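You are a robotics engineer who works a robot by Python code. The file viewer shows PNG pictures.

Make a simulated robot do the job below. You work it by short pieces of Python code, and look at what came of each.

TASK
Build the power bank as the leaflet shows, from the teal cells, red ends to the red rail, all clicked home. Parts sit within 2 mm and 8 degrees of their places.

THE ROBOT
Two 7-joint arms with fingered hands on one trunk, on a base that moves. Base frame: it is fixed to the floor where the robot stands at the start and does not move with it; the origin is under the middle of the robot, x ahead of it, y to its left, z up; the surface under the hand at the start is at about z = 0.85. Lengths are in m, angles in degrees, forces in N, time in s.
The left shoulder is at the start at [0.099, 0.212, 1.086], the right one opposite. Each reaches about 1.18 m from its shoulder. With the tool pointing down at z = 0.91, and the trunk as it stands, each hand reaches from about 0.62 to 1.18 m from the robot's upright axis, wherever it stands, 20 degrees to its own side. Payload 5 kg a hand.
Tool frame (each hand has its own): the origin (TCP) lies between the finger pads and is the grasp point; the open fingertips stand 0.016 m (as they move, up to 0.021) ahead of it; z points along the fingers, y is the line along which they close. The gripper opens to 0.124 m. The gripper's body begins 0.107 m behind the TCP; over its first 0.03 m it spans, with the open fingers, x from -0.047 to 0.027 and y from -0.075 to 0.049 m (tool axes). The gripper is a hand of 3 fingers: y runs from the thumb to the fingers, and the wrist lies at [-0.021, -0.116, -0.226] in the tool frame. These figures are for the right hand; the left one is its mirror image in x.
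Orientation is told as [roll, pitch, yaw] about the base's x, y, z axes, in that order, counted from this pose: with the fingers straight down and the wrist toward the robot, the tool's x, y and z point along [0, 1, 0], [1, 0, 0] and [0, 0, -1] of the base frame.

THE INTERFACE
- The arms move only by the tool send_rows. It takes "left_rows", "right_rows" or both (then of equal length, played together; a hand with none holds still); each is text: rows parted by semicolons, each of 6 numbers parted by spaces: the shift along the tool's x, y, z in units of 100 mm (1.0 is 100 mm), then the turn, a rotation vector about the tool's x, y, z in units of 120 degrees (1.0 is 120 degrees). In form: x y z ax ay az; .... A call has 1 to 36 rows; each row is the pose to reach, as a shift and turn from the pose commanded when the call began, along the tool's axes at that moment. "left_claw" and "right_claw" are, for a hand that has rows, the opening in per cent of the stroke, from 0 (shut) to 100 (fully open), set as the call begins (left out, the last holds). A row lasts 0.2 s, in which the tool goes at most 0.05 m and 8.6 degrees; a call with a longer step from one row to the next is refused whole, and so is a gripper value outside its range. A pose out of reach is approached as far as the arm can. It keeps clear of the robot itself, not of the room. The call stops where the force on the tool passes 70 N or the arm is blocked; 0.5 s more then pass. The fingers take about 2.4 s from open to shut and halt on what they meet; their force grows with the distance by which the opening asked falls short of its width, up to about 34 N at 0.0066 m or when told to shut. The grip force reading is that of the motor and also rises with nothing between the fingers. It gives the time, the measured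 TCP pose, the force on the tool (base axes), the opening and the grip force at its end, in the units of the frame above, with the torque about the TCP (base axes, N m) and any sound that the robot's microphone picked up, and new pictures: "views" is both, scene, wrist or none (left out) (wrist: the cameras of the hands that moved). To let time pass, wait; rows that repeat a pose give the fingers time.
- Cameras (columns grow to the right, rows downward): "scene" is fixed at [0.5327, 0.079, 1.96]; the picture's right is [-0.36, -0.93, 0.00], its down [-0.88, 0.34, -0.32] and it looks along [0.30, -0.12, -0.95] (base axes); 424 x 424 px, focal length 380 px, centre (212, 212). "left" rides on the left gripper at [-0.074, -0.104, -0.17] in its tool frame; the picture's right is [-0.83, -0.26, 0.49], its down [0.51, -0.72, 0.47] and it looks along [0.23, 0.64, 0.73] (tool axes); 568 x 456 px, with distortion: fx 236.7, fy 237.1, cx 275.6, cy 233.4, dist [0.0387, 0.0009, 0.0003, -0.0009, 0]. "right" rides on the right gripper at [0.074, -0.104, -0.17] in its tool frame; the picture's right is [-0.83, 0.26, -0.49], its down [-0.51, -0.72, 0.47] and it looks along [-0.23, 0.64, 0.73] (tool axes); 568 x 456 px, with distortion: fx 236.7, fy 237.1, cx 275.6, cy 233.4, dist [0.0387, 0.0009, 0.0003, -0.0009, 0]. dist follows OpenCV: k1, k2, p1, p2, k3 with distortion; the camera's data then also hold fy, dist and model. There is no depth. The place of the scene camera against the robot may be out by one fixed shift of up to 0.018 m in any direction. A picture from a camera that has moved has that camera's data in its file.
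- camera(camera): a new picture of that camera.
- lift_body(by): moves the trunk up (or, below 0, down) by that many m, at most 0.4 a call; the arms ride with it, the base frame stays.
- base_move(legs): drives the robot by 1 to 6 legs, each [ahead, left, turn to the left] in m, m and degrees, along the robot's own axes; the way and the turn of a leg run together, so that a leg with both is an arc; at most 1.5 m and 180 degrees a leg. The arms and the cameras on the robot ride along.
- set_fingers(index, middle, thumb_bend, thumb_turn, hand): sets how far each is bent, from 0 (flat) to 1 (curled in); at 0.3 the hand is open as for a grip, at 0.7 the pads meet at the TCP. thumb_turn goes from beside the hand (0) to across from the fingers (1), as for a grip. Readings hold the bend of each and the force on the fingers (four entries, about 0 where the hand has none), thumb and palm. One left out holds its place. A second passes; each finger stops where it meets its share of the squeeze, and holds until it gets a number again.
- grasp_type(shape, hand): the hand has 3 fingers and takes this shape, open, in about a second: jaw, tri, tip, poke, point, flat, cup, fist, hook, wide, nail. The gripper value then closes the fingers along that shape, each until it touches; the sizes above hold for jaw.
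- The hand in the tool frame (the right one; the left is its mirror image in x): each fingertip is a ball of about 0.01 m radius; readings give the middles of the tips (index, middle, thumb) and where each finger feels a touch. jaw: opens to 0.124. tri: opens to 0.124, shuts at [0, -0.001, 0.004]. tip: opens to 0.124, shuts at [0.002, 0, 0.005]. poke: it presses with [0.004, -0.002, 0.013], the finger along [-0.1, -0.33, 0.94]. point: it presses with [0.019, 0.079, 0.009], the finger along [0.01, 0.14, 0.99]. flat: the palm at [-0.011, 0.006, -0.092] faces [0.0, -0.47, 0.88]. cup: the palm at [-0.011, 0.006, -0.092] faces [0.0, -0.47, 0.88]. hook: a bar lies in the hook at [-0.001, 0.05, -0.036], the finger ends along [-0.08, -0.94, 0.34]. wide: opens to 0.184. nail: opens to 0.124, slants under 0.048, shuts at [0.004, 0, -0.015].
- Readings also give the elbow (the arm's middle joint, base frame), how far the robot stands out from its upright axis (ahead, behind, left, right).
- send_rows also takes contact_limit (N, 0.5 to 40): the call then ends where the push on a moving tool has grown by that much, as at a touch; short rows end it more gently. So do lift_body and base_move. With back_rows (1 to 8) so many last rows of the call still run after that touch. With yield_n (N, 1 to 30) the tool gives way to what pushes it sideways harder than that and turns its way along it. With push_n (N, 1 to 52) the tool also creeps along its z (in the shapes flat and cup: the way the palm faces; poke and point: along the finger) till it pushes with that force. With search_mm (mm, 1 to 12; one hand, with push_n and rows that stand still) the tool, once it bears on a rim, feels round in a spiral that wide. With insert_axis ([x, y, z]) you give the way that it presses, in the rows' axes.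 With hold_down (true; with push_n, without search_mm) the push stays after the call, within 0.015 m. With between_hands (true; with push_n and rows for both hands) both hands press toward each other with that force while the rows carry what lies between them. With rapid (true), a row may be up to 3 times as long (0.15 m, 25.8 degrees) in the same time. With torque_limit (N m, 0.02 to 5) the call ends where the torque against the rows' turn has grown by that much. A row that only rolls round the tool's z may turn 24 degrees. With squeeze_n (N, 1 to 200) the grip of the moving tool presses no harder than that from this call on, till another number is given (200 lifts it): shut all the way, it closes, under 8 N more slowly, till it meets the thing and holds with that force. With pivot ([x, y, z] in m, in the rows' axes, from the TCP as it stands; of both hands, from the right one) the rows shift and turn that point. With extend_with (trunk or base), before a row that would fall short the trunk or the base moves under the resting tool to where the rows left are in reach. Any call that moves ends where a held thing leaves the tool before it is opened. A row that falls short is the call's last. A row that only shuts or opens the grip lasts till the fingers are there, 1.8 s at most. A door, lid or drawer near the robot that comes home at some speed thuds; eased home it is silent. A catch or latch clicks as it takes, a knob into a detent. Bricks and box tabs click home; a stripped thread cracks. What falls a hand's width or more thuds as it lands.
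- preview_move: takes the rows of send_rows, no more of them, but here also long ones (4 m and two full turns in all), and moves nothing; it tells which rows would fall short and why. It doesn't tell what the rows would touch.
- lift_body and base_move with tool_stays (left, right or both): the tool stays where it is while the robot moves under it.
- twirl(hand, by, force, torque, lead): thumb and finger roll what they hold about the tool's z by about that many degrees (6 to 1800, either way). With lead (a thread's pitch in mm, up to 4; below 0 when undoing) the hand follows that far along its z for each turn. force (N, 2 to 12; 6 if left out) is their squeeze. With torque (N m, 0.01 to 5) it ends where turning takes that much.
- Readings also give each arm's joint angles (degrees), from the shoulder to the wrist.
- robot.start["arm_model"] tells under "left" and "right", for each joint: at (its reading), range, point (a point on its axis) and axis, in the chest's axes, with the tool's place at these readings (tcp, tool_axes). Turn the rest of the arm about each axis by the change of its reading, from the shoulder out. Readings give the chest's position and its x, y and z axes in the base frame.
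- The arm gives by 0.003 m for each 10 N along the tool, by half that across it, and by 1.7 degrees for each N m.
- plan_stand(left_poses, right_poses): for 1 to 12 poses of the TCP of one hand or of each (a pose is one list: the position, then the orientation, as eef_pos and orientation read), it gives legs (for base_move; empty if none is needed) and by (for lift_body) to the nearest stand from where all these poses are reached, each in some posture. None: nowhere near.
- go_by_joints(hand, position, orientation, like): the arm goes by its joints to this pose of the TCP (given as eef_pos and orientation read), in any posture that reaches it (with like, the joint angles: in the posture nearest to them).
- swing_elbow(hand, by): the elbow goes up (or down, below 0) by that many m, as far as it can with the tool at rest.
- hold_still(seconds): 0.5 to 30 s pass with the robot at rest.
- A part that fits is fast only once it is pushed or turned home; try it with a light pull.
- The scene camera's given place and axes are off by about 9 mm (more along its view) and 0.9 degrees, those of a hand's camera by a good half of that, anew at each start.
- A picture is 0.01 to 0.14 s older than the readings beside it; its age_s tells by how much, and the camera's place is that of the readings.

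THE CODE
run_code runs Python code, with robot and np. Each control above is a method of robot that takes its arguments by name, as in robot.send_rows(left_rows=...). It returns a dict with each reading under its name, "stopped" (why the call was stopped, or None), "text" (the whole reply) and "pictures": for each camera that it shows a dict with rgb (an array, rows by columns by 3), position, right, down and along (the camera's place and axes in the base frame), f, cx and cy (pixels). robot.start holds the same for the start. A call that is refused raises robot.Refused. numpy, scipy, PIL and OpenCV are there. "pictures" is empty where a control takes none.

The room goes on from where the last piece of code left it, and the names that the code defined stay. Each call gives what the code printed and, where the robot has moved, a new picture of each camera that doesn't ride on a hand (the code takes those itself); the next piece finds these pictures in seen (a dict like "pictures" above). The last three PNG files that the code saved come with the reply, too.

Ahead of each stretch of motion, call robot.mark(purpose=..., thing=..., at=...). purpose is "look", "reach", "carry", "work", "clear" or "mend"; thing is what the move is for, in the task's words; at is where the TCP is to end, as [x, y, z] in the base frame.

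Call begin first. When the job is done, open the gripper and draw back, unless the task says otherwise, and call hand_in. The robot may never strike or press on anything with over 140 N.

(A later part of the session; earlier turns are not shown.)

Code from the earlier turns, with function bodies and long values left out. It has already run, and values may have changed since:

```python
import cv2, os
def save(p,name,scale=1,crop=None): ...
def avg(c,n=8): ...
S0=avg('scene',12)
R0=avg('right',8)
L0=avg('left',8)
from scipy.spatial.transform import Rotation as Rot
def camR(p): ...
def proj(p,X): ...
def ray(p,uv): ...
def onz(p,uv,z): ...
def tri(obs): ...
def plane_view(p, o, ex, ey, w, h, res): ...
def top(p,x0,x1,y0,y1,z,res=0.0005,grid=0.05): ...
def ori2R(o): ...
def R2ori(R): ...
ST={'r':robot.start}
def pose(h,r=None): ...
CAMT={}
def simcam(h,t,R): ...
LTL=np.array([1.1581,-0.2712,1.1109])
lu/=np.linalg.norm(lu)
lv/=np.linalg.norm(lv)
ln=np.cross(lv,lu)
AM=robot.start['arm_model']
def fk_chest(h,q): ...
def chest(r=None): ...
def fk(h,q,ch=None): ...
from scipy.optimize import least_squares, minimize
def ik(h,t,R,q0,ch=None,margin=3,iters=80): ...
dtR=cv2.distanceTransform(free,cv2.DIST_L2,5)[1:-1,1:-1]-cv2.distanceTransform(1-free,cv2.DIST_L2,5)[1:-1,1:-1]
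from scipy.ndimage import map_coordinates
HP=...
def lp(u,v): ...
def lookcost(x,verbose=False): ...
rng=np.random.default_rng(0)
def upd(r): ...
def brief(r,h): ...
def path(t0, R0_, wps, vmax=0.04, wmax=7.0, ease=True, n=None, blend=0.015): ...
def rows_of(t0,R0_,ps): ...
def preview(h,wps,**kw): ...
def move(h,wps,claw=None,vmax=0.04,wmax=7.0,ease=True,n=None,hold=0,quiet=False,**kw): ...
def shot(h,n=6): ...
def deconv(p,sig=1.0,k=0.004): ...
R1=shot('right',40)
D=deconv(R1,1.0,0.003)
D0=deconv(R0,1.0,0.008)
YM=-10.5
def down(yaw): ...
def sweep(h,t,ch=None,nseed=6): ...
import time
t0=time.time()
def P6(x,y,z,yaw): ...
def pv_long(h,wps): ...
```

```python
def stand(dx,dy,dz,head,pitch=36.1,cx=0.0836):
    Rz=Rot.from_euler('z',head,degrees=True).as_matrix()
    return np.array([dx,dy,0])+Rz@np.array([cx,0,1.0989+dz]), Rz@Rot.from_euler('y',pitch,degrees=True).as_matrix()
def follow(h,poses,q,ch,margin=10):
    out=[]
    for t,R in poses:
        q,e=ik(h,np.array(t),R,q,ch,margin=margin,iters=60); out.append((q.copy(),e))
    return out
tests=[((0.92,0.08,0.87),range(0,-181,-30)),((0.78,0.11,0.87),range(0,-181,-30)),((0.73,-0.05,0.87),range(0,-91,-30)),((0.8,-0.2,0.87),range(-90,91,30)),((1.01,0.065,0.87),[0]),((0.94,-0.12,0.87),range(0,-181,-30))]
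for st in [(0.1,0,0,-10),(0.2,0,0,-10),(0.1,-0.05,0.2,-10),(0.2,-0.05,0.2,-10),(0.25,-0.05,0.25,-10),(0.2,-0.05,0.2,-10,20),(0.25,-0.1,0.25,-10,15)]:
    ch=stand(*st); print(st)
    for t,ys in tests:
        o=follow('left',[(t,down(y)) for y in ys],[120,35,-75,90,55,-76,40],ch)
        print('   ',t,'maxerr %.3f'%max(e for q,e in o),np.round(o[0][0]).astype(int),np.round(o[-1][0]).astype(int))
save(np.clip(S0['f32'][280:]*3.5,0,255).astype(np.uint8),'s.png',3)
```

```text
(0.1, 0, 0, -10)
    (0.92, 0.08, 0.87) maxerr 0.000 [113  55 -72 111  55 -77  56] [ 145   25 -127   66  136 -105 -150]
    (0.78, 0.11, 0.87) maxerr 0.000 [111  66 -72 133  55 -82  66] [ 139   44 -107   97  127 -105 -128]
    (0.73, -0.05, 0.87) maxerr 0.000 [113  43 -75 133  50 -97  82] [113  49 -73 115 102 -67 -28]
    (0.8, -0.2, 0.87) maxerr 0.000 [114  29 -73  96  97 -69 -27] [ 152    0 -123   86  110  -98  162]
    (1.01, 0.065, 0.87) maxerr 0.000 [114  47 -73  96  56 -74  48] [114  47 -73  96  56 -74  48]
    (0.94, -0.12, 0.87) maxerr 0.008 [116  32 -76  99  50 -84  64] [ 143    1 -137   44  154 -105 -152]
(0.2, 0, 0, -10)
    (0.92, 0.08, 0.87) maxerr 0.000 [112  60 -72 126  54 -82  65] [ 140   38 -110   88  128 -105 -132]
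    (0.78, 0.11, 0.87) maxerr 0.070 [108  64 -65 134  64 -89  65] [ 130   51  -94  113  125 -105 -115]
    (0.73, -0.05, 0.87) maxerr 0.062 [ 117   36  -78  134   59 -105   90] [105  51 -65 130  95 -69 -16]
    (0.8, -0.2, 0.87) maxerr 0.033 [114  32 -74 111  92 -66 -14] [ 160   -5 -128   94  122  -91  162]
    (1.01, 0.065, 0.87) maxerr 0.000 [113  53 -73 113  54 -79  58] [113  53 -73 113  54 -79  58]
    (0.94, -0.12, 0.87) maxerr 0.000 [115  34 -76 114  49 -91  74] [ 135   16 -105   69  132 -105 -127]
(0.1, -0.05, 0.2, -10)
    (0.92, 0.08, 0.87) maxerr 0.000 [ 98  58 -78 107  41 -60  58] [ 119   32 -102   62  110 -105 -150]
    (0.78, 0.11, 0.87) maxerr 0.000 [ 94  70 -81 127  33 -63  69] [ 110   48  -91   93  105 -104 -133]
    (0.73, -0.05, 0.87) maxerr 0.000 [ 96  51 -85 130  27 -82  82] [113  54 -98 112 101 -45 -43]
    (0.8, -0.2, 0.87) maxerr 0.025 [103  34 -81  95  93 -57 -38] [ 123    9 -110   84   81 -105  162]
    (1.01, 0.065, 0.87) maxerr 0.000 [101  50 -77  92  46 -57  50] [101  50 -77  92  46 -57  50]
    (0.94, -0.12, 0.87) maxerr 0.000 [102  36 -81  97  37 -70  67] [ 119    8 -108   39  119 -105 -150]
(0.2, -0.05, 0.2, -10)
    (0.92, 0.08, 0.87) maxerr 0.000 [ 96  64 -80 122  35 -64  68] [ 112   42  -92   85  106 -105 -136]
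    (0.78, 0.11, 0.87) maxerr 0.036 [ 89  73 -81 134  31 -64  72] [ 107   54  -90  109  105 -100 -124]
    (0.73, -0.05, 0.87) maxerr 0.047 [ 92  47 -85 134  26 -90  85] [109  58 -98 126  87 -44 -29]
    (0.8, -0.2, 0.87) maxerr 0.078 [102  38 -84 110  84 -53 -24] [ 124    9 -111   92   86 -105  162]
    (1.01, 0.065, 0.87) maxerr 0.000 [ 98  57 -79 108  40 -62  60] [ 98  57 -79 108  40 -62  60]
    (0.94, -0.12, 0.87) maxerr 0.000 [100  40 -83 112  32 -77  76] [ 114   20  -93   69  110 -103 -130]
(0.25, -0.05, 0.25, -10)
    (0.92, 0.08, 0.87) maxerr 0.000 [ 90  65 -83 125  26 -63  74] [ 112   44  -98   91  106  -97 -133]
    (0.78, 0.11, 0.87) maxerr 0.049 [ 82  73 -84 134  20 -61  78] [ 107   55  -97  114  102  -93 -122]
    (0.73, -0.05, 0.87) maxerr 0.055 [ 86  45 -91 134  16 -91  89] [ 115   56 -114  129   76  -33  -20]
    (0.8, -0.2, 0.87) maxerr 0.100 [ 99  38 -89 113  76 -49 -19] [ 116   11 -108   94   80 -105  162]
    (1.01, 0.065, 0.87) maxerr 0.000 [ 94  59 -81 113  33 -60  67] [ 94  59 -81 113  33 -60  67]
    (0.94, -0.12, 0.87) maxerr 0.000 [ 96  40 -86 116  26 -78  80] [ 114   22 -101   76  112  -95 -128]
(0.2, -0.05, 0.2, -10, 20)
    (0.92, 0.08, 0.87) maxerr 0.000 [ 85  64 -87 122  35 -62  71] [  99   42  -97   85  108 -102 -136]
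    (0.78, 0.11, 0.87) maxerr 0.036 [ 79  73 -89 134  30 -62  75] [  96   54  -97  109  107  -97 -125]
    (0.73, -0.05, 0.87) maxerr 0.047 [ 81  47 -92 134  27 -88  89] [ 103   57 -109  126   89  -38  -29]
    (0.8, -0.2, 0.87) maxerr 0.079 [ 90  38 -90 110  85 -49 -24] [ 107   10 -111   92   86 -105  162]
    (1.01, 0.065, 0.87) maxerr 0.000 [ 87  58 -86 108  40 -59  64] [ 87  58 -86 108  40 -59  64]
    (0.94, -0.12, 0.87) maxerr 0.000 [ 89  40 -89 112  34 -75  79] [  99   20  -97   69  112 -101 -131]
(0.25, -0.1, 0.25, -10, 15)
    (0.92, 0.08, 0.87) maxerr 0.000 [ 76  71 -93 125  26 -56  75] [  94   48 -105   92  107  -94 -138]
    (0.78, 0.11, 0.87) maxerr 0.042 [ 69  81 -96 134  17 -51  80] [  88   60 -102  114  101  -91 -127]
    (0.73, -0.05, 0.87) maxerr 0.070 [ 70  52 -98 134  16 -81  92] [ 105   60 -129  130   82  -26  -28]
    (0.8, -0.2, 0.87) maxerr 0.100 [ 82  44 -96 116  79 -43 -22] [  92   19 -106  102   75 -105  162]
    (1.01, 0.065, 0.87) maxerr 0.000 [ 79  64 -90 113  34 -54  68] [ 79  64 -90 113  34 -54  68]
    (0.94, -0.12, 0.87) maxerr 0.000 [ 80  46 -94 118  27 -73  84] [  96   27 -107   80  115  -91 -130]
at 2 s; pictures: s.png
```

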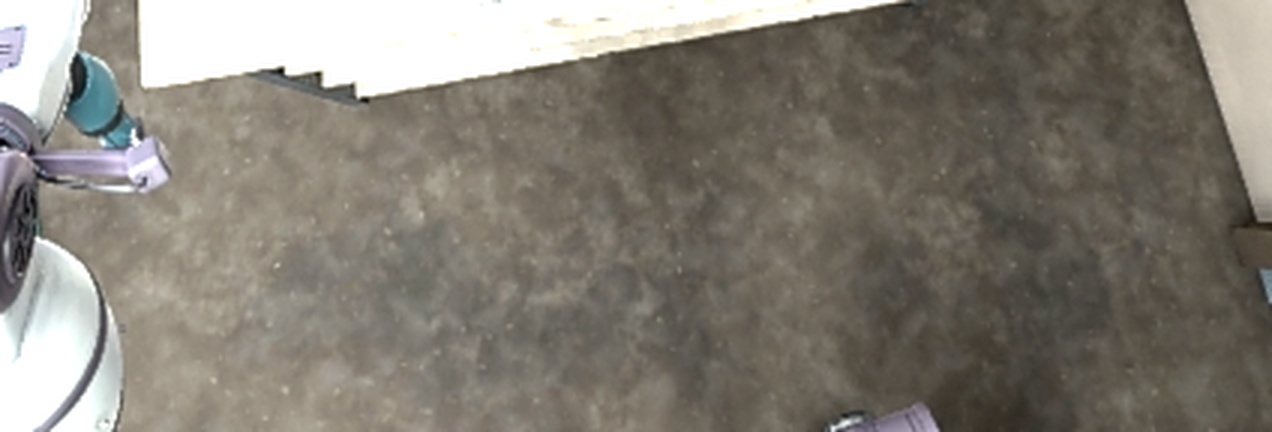

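```python
robot.mark(purpose='reach',thing='the power bank parts on the mat',at=[0.93,0.25,1.10])
r=upd(robot.base_move(legs=[[0.12,0.0,-10.5]],tool_stays='right'))
print(r['text'])
L1=shot('left',8); R2=shot('right',8)
save(L1,'l.png',2)
for h,p in (('left',L0),('left',L1),('right',R0),('right',R1),('right',R2)):
    print(h,p['R'].T@(p['position']-p['t']), np.degrees(Rot.from_matrix(camR(p)@p['R']@CAMT[h][1].T).as_rotvec()))
```

```text
time_s: 5.6
left_eef_pos: [0.9317, 0.2517, 1.0996]
left_orientation: [0.0, -0.1, -10.2]
left_ft_force: [0.3, -0.1, 0.2]
left_torque: [-0.02, 0.01, -0.02]
left_opening: 0.1235
left_gripper_force: 0.1
left_shape: jaw
left_bend: [0.3, 0.3, 0.3, 0.97]
left_finger forces: [0.1, 0.1, 0.0, 0.1, 0.1, 0.0]
left_fingertips: [[-0.0093, 0.0713, 0.0041], [0.0158, 0.0714, 0.0051], [0.0003, -0.0722, 0.002]]
left_joint angles: [99.1, 46.2, -14.9, 103.6, 53.6, -113.3, 21.9]
left_elbow: [0.6228, 0.4571, 0.9643]
right_eef_pos: [0.8901, -0.5353, 1.0137]
right_orientation: [14.9, 26.1, -42.6]
right_ft_force: [0.4, -0.3, 0.0]
right_torque: [-0.01, -0.02, -0.03]
right_opening: 0.1236
right_gripper_force: 0.0
right_shape: jaw
right_bend: [0.3, 0.3, 0.3, 0.97]
right_finger forces: [0.0, 0.0, 0.0, 0.0, 0.0, 0.0]
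right_fingertips: [[0.0091, 0.0708, 0.0035], [-0.0163, 0.072, 0.0048], [0.0004, -0.0727, 0.0011]]
right_joint angles: [113.9, 48.7, -47.2, 78.8, -109.1, 104.1, -118.4]
right_elbow: [0.446, -0.6342, 1.0386]
trunk travel left (down, up): [-0.275, 0.288]
robot x, y, heading: [0.1158, -0.0119, -10.5]
stands out: [0.933, 0.297, 0.644, 0.646]
chest position: [0.2007, -0.024, 1.097]
chest axes: [[0.7948, -0.1437, -0.5896], [0.178, 0.984, 0.0], [0.5802, -0.105, 0.8077]]
left [-0.0727 -0.1042 -0.17  ] [0. 0. 0.]
left [-0.0746 -0.1039 -0.1708] [ 0.1502  0.0677 -0.1198]
right [ 0.0736 -0.1037 -0.1706] [0. 0. 0.]
right [ 0.073  -0.105  -0.1708] [-0.294   0.0571 -0.1413]
right [ 0.0735 -0.1056 -0.1706] [-0.1493  0.11   -0.0862]
at 6 s; pictures: scene, l.png
```

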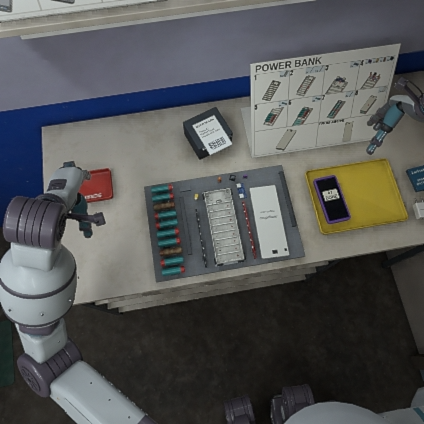

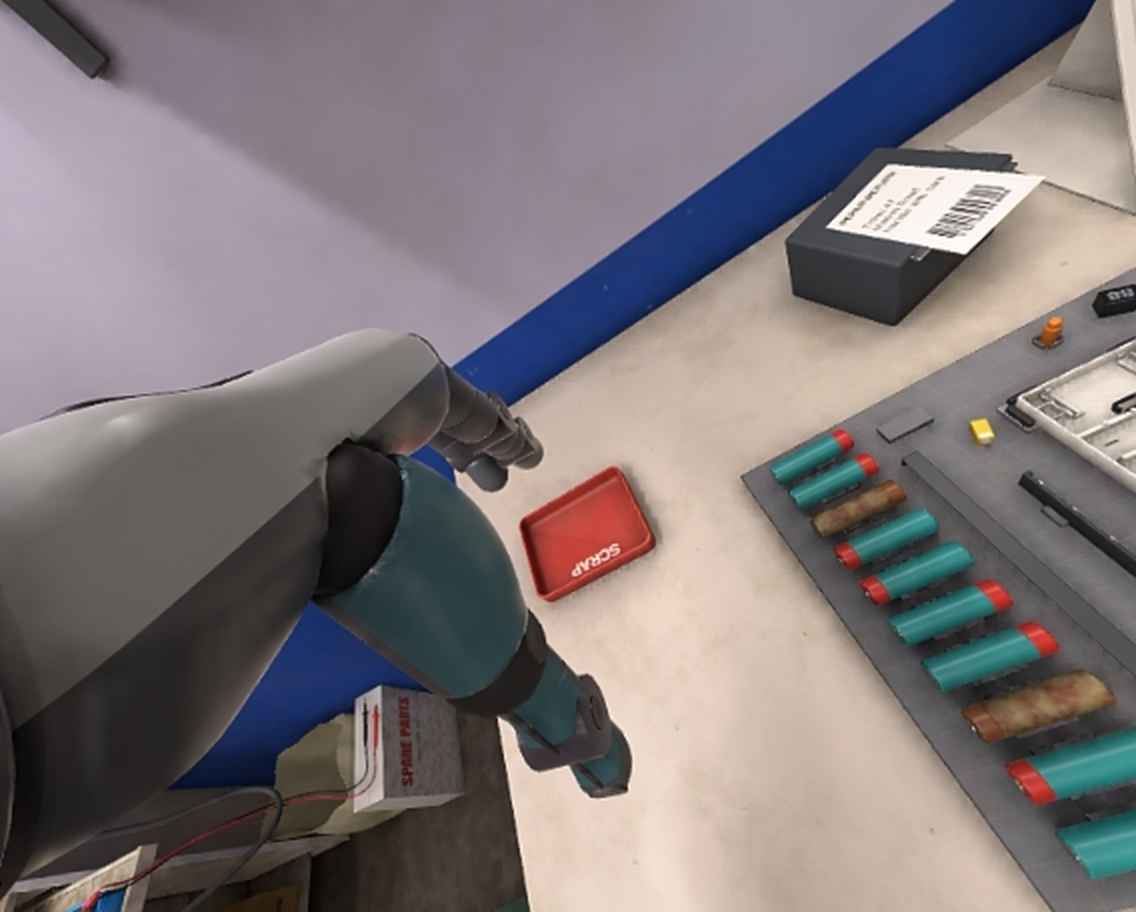

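```python
ea=np.array([np.cos(np.radians(YM)),np.sin(np.radians(YM)),0]); eb=np.array([-ea[1],ea[0],0]); ez=np.array([0,0,1.])
O=np.array([0.830,-0.070,0.0])
def W(a,b,z): return O+np.multiply.outer(a,ea)+np.multiply.outer(b,eb)+np.multiply.outer(z,ez)
def M(X): X=np.asarray(X)-O; return np.stack([X@ea,X@eb,X[...,2]],-1)
TP=W(np.array([-.11,-.11,.11,.11,0,0,.09]),np.array([.04,-.04,.04,-.04,.04,-.04,0]),np.full(7,.865))
def obscost(x,verbose=False):
    t=x[:3]; R=ori2R(x[3:]*100); p=simcam('right',t,R)
    a=proj(p,TP); b=proj(p,TP+.001*ea); c=proj(p,TP+.001*eb)
    s=np.linalg.svd(np.stack([b-a,c-a],-1),compute_uv=False)
    ac=np.clip(a,0,[567,455]); d=map_coordinates(dtR,[ac[:,1],ac[:,0]],order=1)-np.linalg.norm(a-ac,axis=1)
    H=t+HP@R.T; cl=(H-LTL)@ln; Hm=M(H)
    if verbose: print(np.round(a),np.round(s,2).T,Hm,M(p['position']))
    return -np.mean(np.log(s[:,1]+1e-6))*0.7-np.mean(np.log(s[:,0]+1e-6))*0.3+np.sum(np.maximum(0,15-d))*0.02+np.sum(np.maximum(0,0.06-cl))*100+np.sum(np.maximum(0,0.92-H[:,2]))*100+np.sum(np.maximum(0,Hm[:,1]+0.20))*100+1.0*np.sum(x[3:5]**2)
res=[]
for i in range(8):
    x0=np.r_[0.8,-0.35,0.95,0,0,0.3]+rng.normal(size=6)*[.03,.03,.02,.1,.1,.3]
    o=minimize(obscost,x0,method='Nelder-Mead',options=dict(maxfev=1500,initial_simplex=np.r_[[x0],x0+np.diag([.03,.03,.03,.2,.2,.2])]))
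    q,e=ik('right',o.x[:3],ori2R(o.x[3:]*100),ST['r']['right_joint angles'])
    res.append((o.fun,o.x,q,e))
res.sort(key=lambda a:a[0])
for f,x,q,e in res[:8]: print(round(f,3),x,np.round(q),round(e,4))
obscost(res[0][1],True)
print(M([[0.82,0.005,0.86],[0.79,-0.14,0.86]]))
```

```text
0.25 [ 0.7771 -0.3483  0.9665 -0.0297  0.2572  0.2536] [ 112.   45.  -54.  104. -100.  108. -165.] 0.0
0.263 [ 0.7739 -0.332   0.9694  0.0547  0.3318  0.1637] [ 113.   42.  -54.   98.  -94.  112. -151.] 0.0
0.268 [ 0.8263 -0.3694  0.9608  0.0382  0.2909  0.3457] [ 118.   45.  -63.   93.  -94.  103. -169.] 0.0403
0.272 [ 0.8196 -0.3583  0.9786  0.0292  0.3252  0.3033] [ 124.   42.  -70.   91.  -90.  104. -169.] 0.0122
0.279 [ 0.7431 -0.3455  0.9495 -0.0234  0.207   0.2037] [ 108.   50.  -51.  113. -101.  103. -157.] 0.0
0.279 [ 0.8537 -0.3708  0.9764  0.0462  0.3313  0.3775] [ 117.   39.  -59.   88.  -97.  110. -169.] 0.0657
0.28 [ 0.7219 -0.3223  0.9534  0.0047  0.2349  0.1337] [ 108.   49.  -50.  115.  -99.  107. -145.] 0.0
0.347 [ 0.8106 -0.3994  0.956   0.0595  0.2455  0.334 ] [ 114.   49.  -58.   96.  -94.  100. -169.] 0.0415
[[ 14.  14.]
 [ 57.  99.]
 [230.  14.]
 [253.  75.]
 [141.  15.]
 [171.  86.]
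 [228.  46.]] [[1.64 1.39 0.92 0.82 1.16 1.01 0.9 ]
 [0.96 0.95 0.61 0.61 0.76 0.76 0.64]] [[ 0.0438 -0.2398  0.9317]
 [ 0.0593 -0.2595  0.9315]
 [-0.0545 -0.3219  0.996 ]
 [ 0.0591 -0.2     0.9621]
 [ 0.0996 -0.2534  0.9652]
 [ 0.0524 -0.2004  1.0424]
 [ 0.0946 -0.2562  1.0457]
 [-0.0618 -0.2868  1.0448]
 [-0.0814 -0.2194  1.163 ]
 [-0.0008 -0.2943  1.2212]] [-0.0667 -0.2289  1.1616]
[[-0.0235  0.0719  0.86  ]
 [-0.0266 -0.0761  0.86  ]]
at 6 s; pictures: none, as the robot has not moved
```

```python
def move2(lw,rw,lclaw=None,rclaw=None,vmax=0.04,wmax=7.0,**kw):
    tl,Rl=pose('left'); tr,Rr=pose('right')
    n=max(len(path(tl,Rl,lw,vmax,wmax)),len(path(tr,Rr,rw,vmax,wmax)))
    a=dict(left_rows=rows_of(tl,Rl,path(tl,Rl,lw,vmax,wmax,n=n)),right_rows=rows_of(tr,Rr,path(tr,Rr,rw,vmax,wmax,n=n)))
    if lclaw is not None: a['left_claw']=lclaw
    if rclaw is not None: a['right_claw']=rclaw
    r=upd(robot.send_rows(**a,**kw)); brief(r,'left'); brief(r,'right'); return r
OBS=(np.array([0.765,-0.345,0.962]),ori2R([0,24,20]))
print(obscost(np.r_[OBS[0],0,.24,.2],True))
preview('right',[OBS])
wl=(W(0.05,0.13,0.97),down(-30))
print(proj(simcam('left',*wl),TP))
preview('left',[wl,(W(-0.0235,0.072,0.92),down(-90))])
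```

```text
[[  2.  48.]
 [ 53. 125.]
 [209.  20.]
 [240.  77.]
 [123.  33.]
 [161.  98.]
 [211.  52.]] [[1.56 1.34 0.9  0.81 1.12 0.99 0.88]
 [0.94 0.93 0.61 0.61 0.74 0.75 0.63]] [[ 0.0361 -0.2424  0.9295]
 [ 0.0492 -0.2637  0.9281]
 [-0.0712 -0.316   0.9895]
 [ 0.0558 -0.2064  0.9619]
 [ 0.0898 -0.2641  0.9619]
 [ 0.0489 -0.2105  1.0422]
 [ 0.0844 -0.2708  1.0422]
 [-0.0745 -0.2832  1.0402]
 [-0.0865 -0.2206  1.162 ]
 [-0.0152 -0.3075  1.2156]] [-0.073  -0.2317  1.16  ]
0.4998749479121506
12 every row is in reach
right fingertips at the last pose, as now bent (base frame): [[0.82, -0.313, 0.929], [0.829, -0.337, 0.928], [0.702, -0.366, 0.99]]
[[542.6252 337.772 ]
 [591.4505 252.5442]
 [318.7674 231.5148]
 [350.0267 187.5174]
 [395.7854 268.2269]
 [433.7178 210.5869]
 [346.3505 213.6346]]
16 every row is in reach
left fingertips at the last pose, as now bent (base frame): [[0.797, -0.064, 0.917], [0.822, -0.068, 0.916], [0.832, 0.075, 0.919]]
at 6 s; pictures: scene
```

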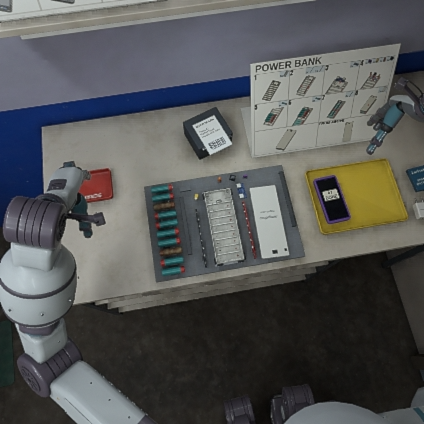

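```python
OBS=(np.array([0.774,-0.347,0.965]),ori2R([-2,25,24]))
wl=(W(0.025,0.12,0.96),down(-35))
print(proj(simcam('left',*wl),TP))
robot.mark(purpose='reach',thing='the black rail',at=[float(v) for v in wl[0]])
r=upd(robot.grasp_type(shape='nail',hand='left')); print(r['left_fingertips'],r['left_opening'],r['left_bend'])
r=move2([wl],[OBS],lclaw=14)
print(r['left_fingertips'],r['left_opening'],r['left_bend'],r['left_joint angles'],r['right_joint angles'])
L2=shot('left',12); R3=shot('right',20)
save(L2,'l.png',2.5); save(deconv(R3,1.0,0.005),'r.png',2.5)
```

```text
[[489.0851 306.904 ]
 [524.0147 227.5023]
 [292.9989 230.0056]
 [320.098  186.6253]
 [363.3661 257.6431]
 [394.2549 201.8251]
 [317.6    211.0908]]
[[-0.0012, 0.0668, 0.0042], [0.0132, -0.0044, -0.0504], [0.0003, -0.0722, 0.002]] 0.1191 [0.32, 0.9, 0.3, 0.97]
t 9.4 stop: None | left [0.8753, 0.0438, 0.9623] [0.0, 0.0, -45.4] F [0.5, 0.0, 0.4] open 0.0151 g 0.1 {}
t 9.4 stop: None | right [0.7721, -0.3453, 0.9647] [-2.1, 25.0, 24.1] F [0.0, -0.4, 0.3] open 0.1236 g 0.0 {}
[[-0.0055, 0.0181, -0.0142], [0.0129, -0.0052, -0.0568], [-0.0032, -0.0188, -0.0161]] 0.0151 [0.73, 0.93, 0.5, 1.0] [91.8, 42.3, -29.8, 113.4, 66.3, -94.8, 13.3] [118.5, 48.3, -63.5, 104.9, -95.7, 100.7, -161.6]
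at 9 s; pictures: scene, l.png, r.png
```

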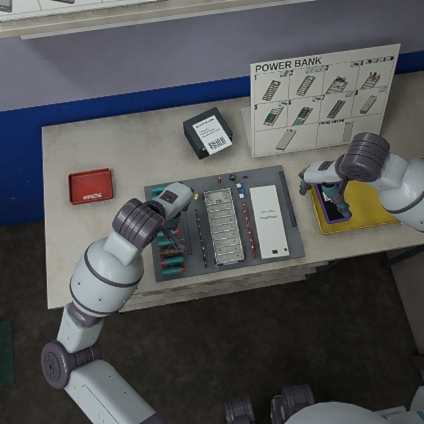

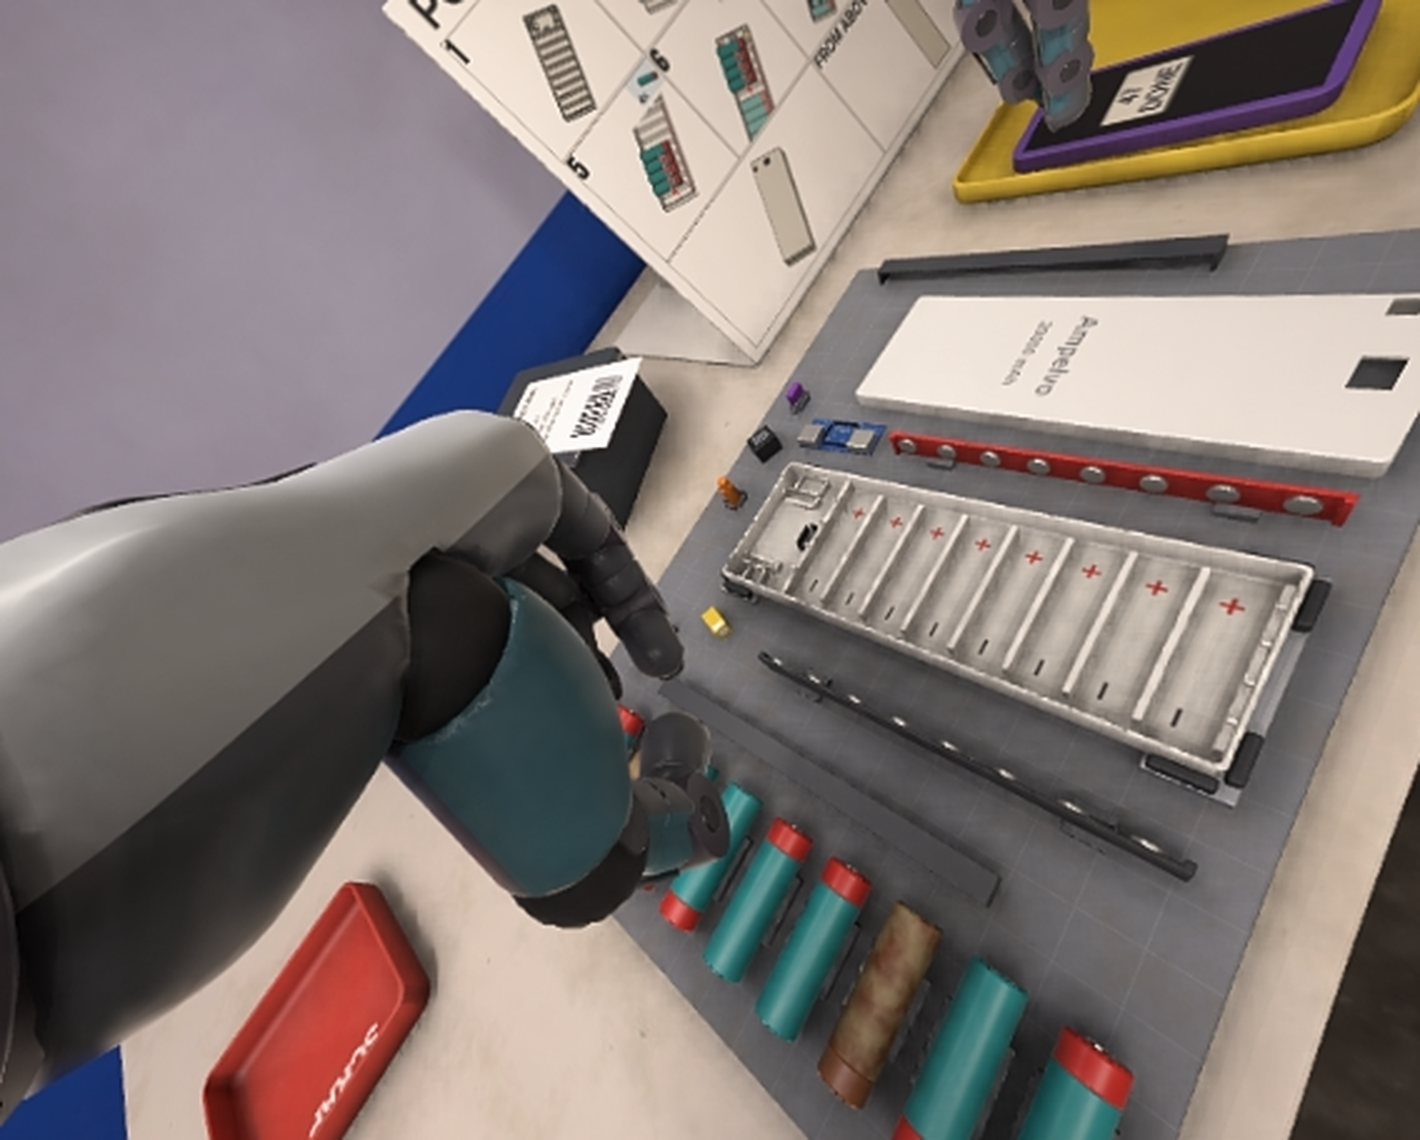

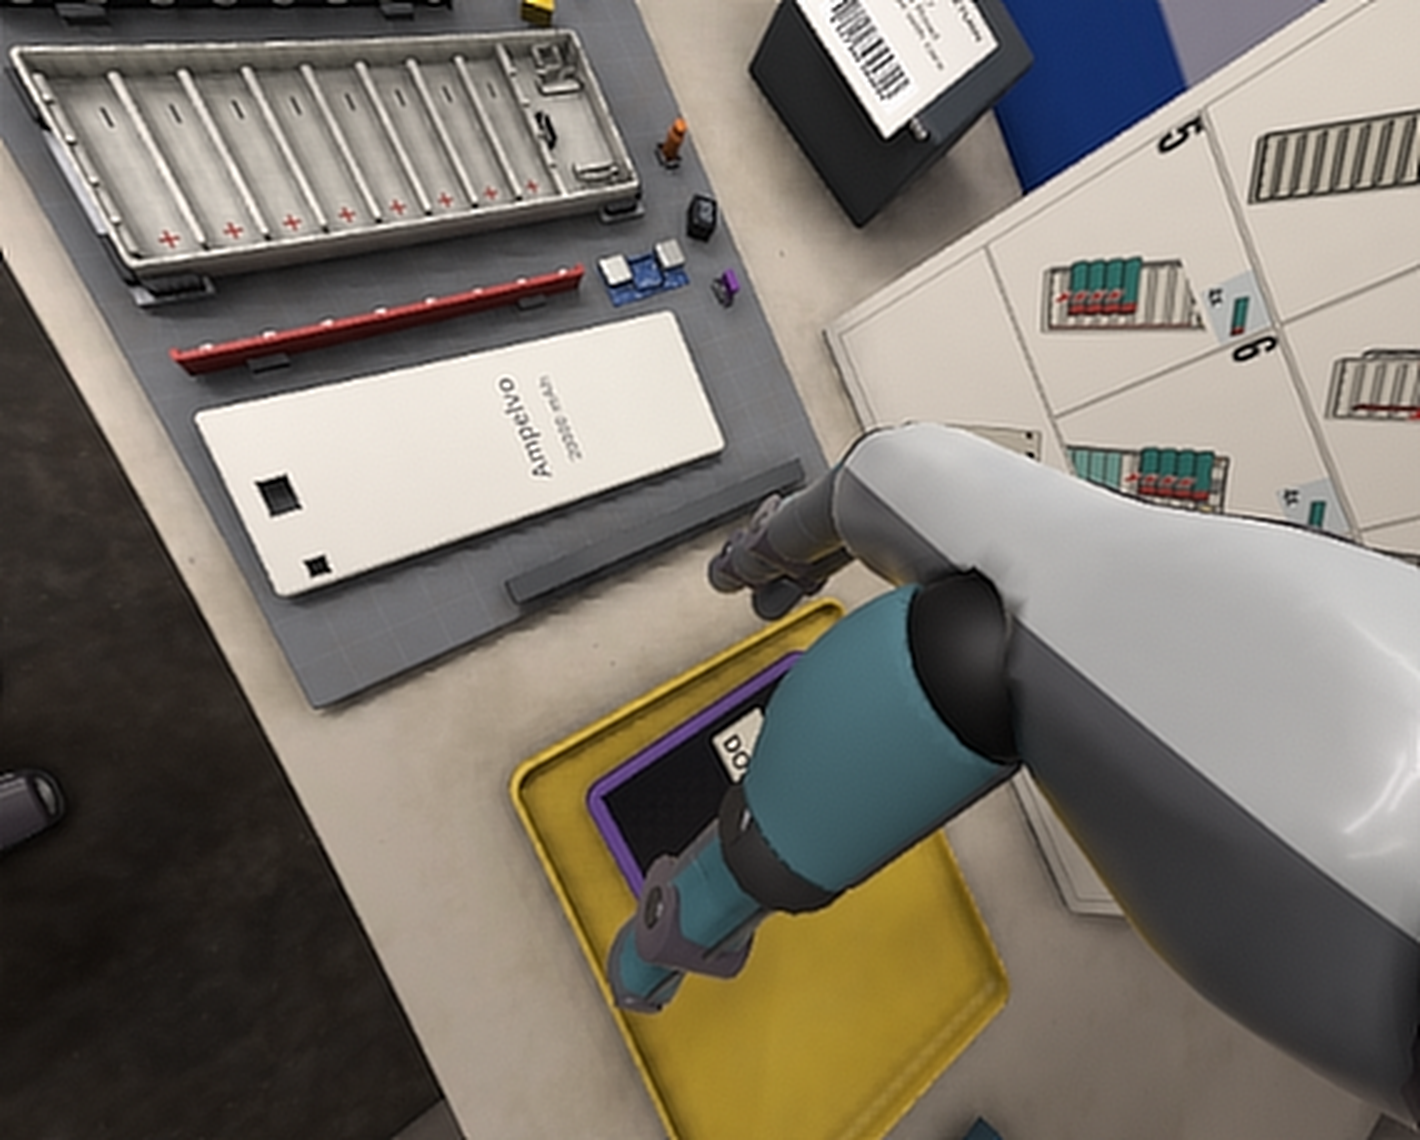

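```python
save(L2,'l.png',9,(275,140,415,270))
save(L2,'l2.png',8,(420,185,568,360))
D3=deconv(R3,0.9,0.005)
save(D3,'r.png',6,(0,0,290,160))
```

```text
at 9 s; pictures: l.png, l2.png, r.png
```

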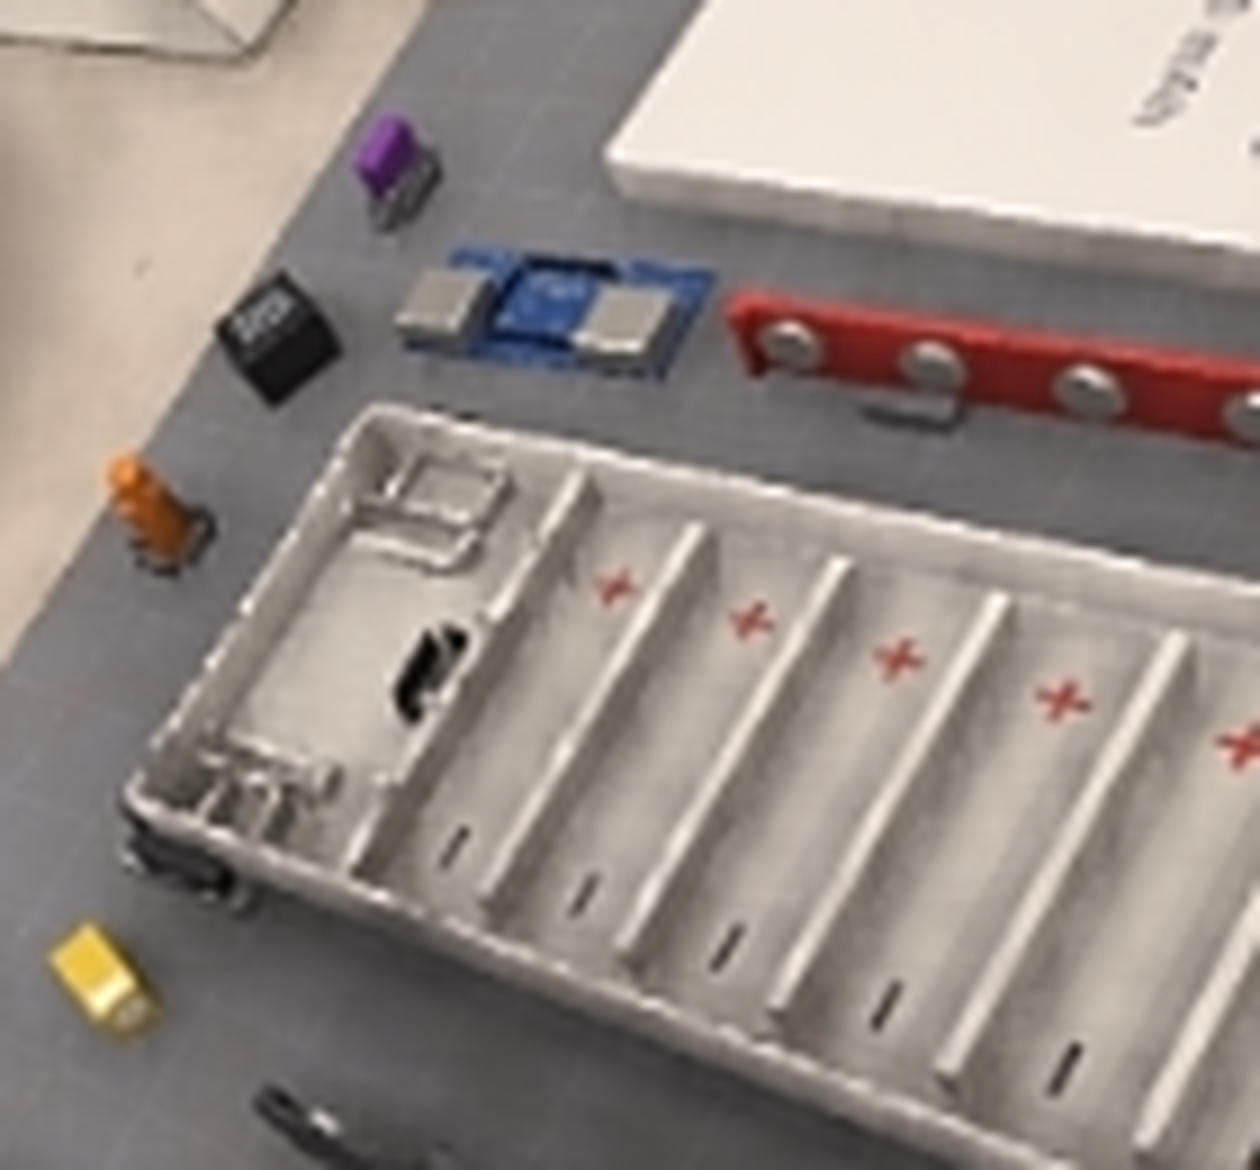

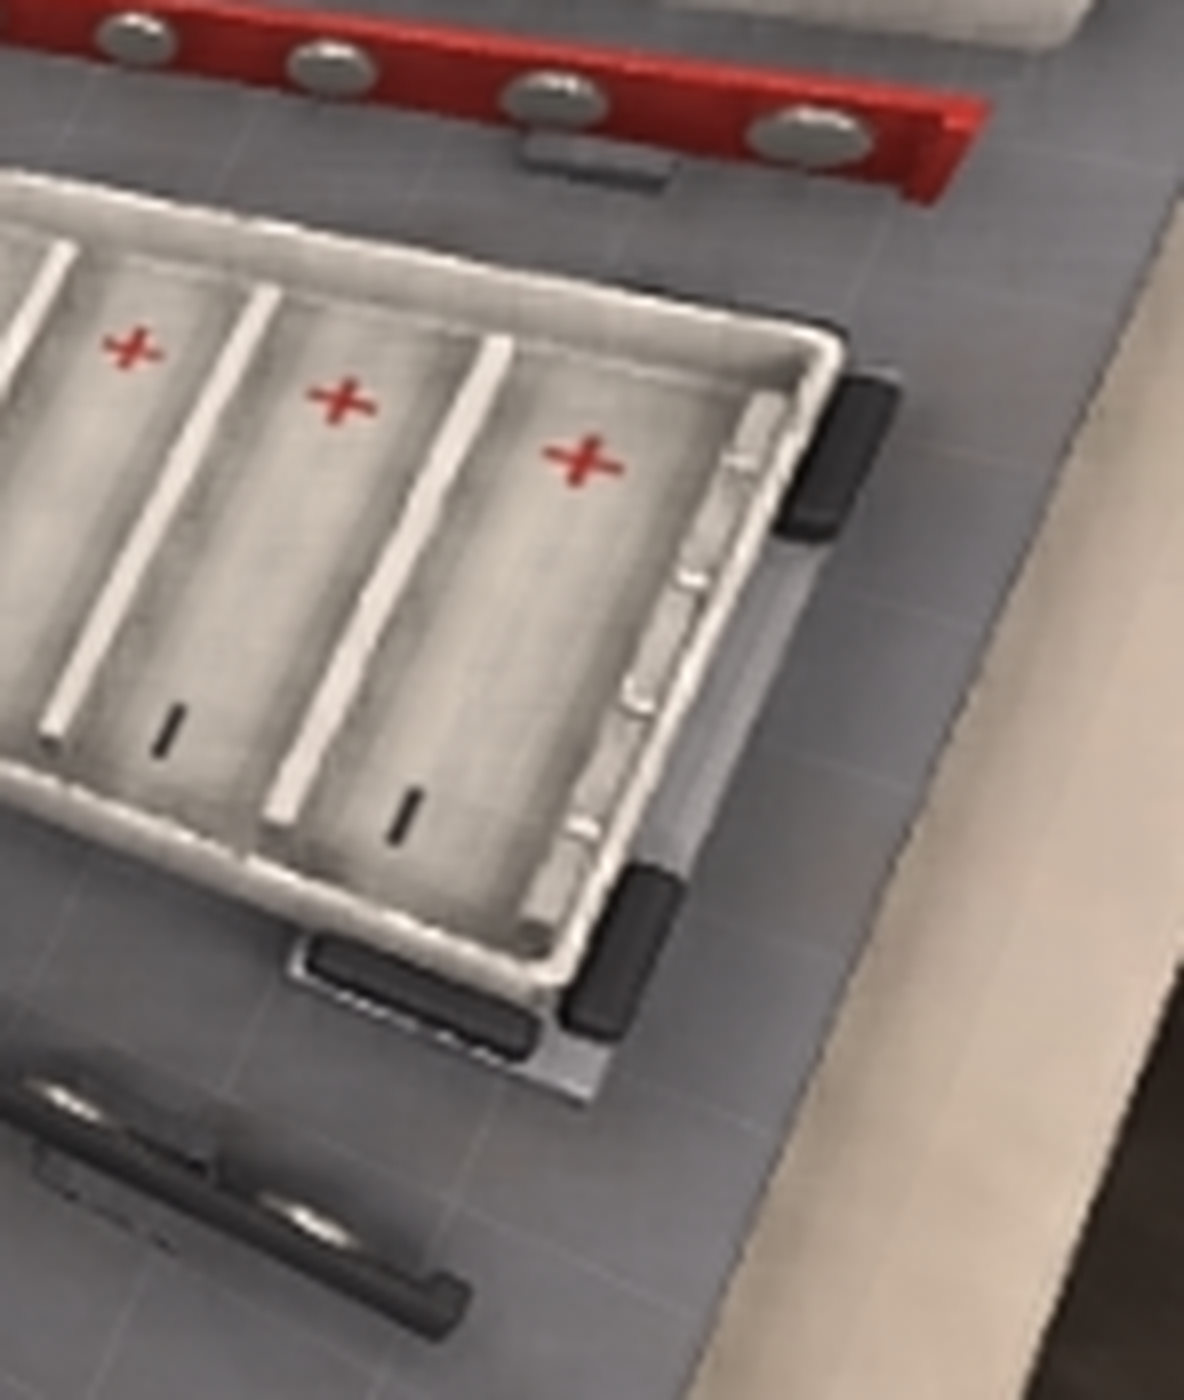

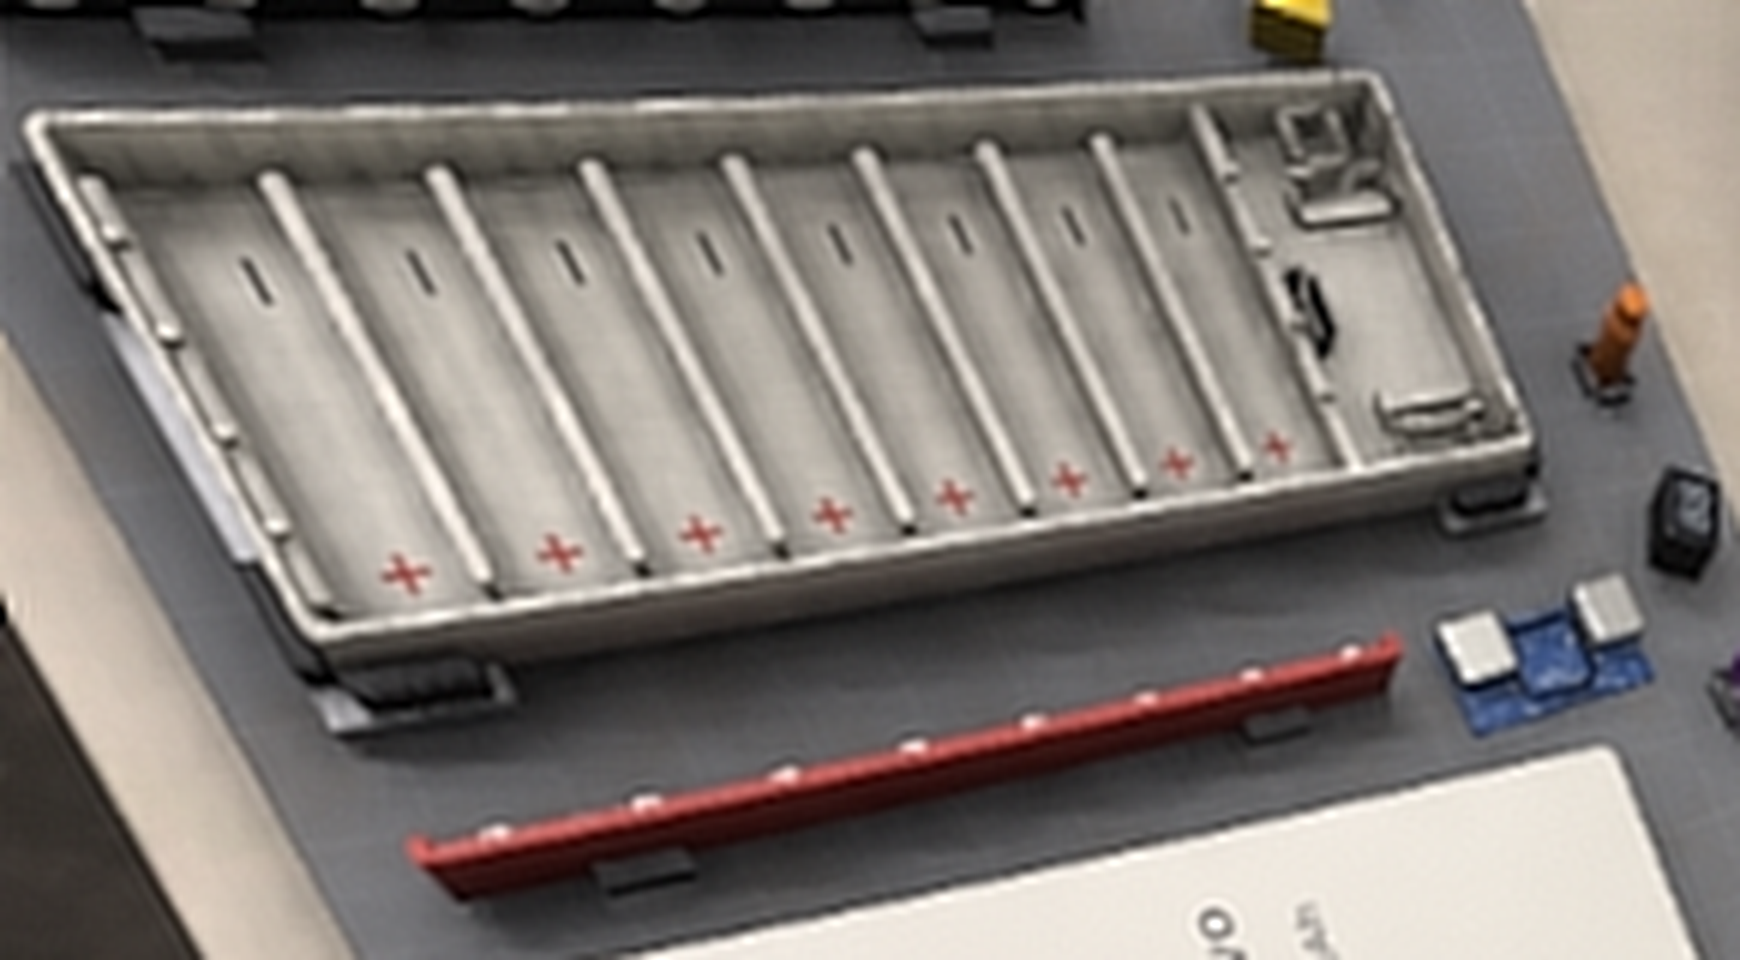

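```python
def mview(p,a0,a1,b0,b1,z,res=0.0004,grid=0.02,img=None,lab=True):
    q=p if img is None else dict(p,rgb=img)
    im=plane_view(q,W(a1,b1,z),-eb,-ea,b1-b0,a1-a0,res).copy()
    if grid:
        for x in np.arange(np.ceil(a0/grid-1e-9)*grid,a1,grid):
            r=int(round((a1-x)/res)); cv2.line(im,(0,r),(8,r),(255,255,0),1); cv2.putText(im,'%.0f'%(x*1000),(10,r+4),0,0.4,(255,255,0),1)
            for y in np.arange(np.ceil(b0/grid-1e-9)*grid,b1,grid):
                c=int(round((b1-y)/res)); cv2.drawMarker(im,(c,r),(0,255,255),0,5,1)
        for y in np.arange(np.ceil(b0/grid-1e-9)*grid,b1,grid):
            c=int(round((b1-y)/res)); cv2.putText(im,'%.0f'%(y*1000),(c-10,12),0,0.4,(255,255,0),1)
    return im
def hp(p,gain=12):
    g=p['f32'].mean(2); h=g-cv2.medianBlur(np.round(g).astype(np.uint8),7)
    return np.repeat(np.clip(100+gain*h,0,255).astype(np.uint8)[...,None],3,2)
save(mview(L2,-0.16,0.2,-0.26,0.24,0.853,img=hp(L2),grid=0.05),'l.png')
save(mview(R3,-0.16,0.2,-0.26,0.24,0.853,img=hp(R3,25),grid=0.05),'r.png')
save(mview(L1,-0.16,0.2,-0.26,0.24,0.853,img=hp(L1,15),grid=0.05),'l2.png')
```

```text
at 9 s; pictures: l.png, r.png, l2.png
```

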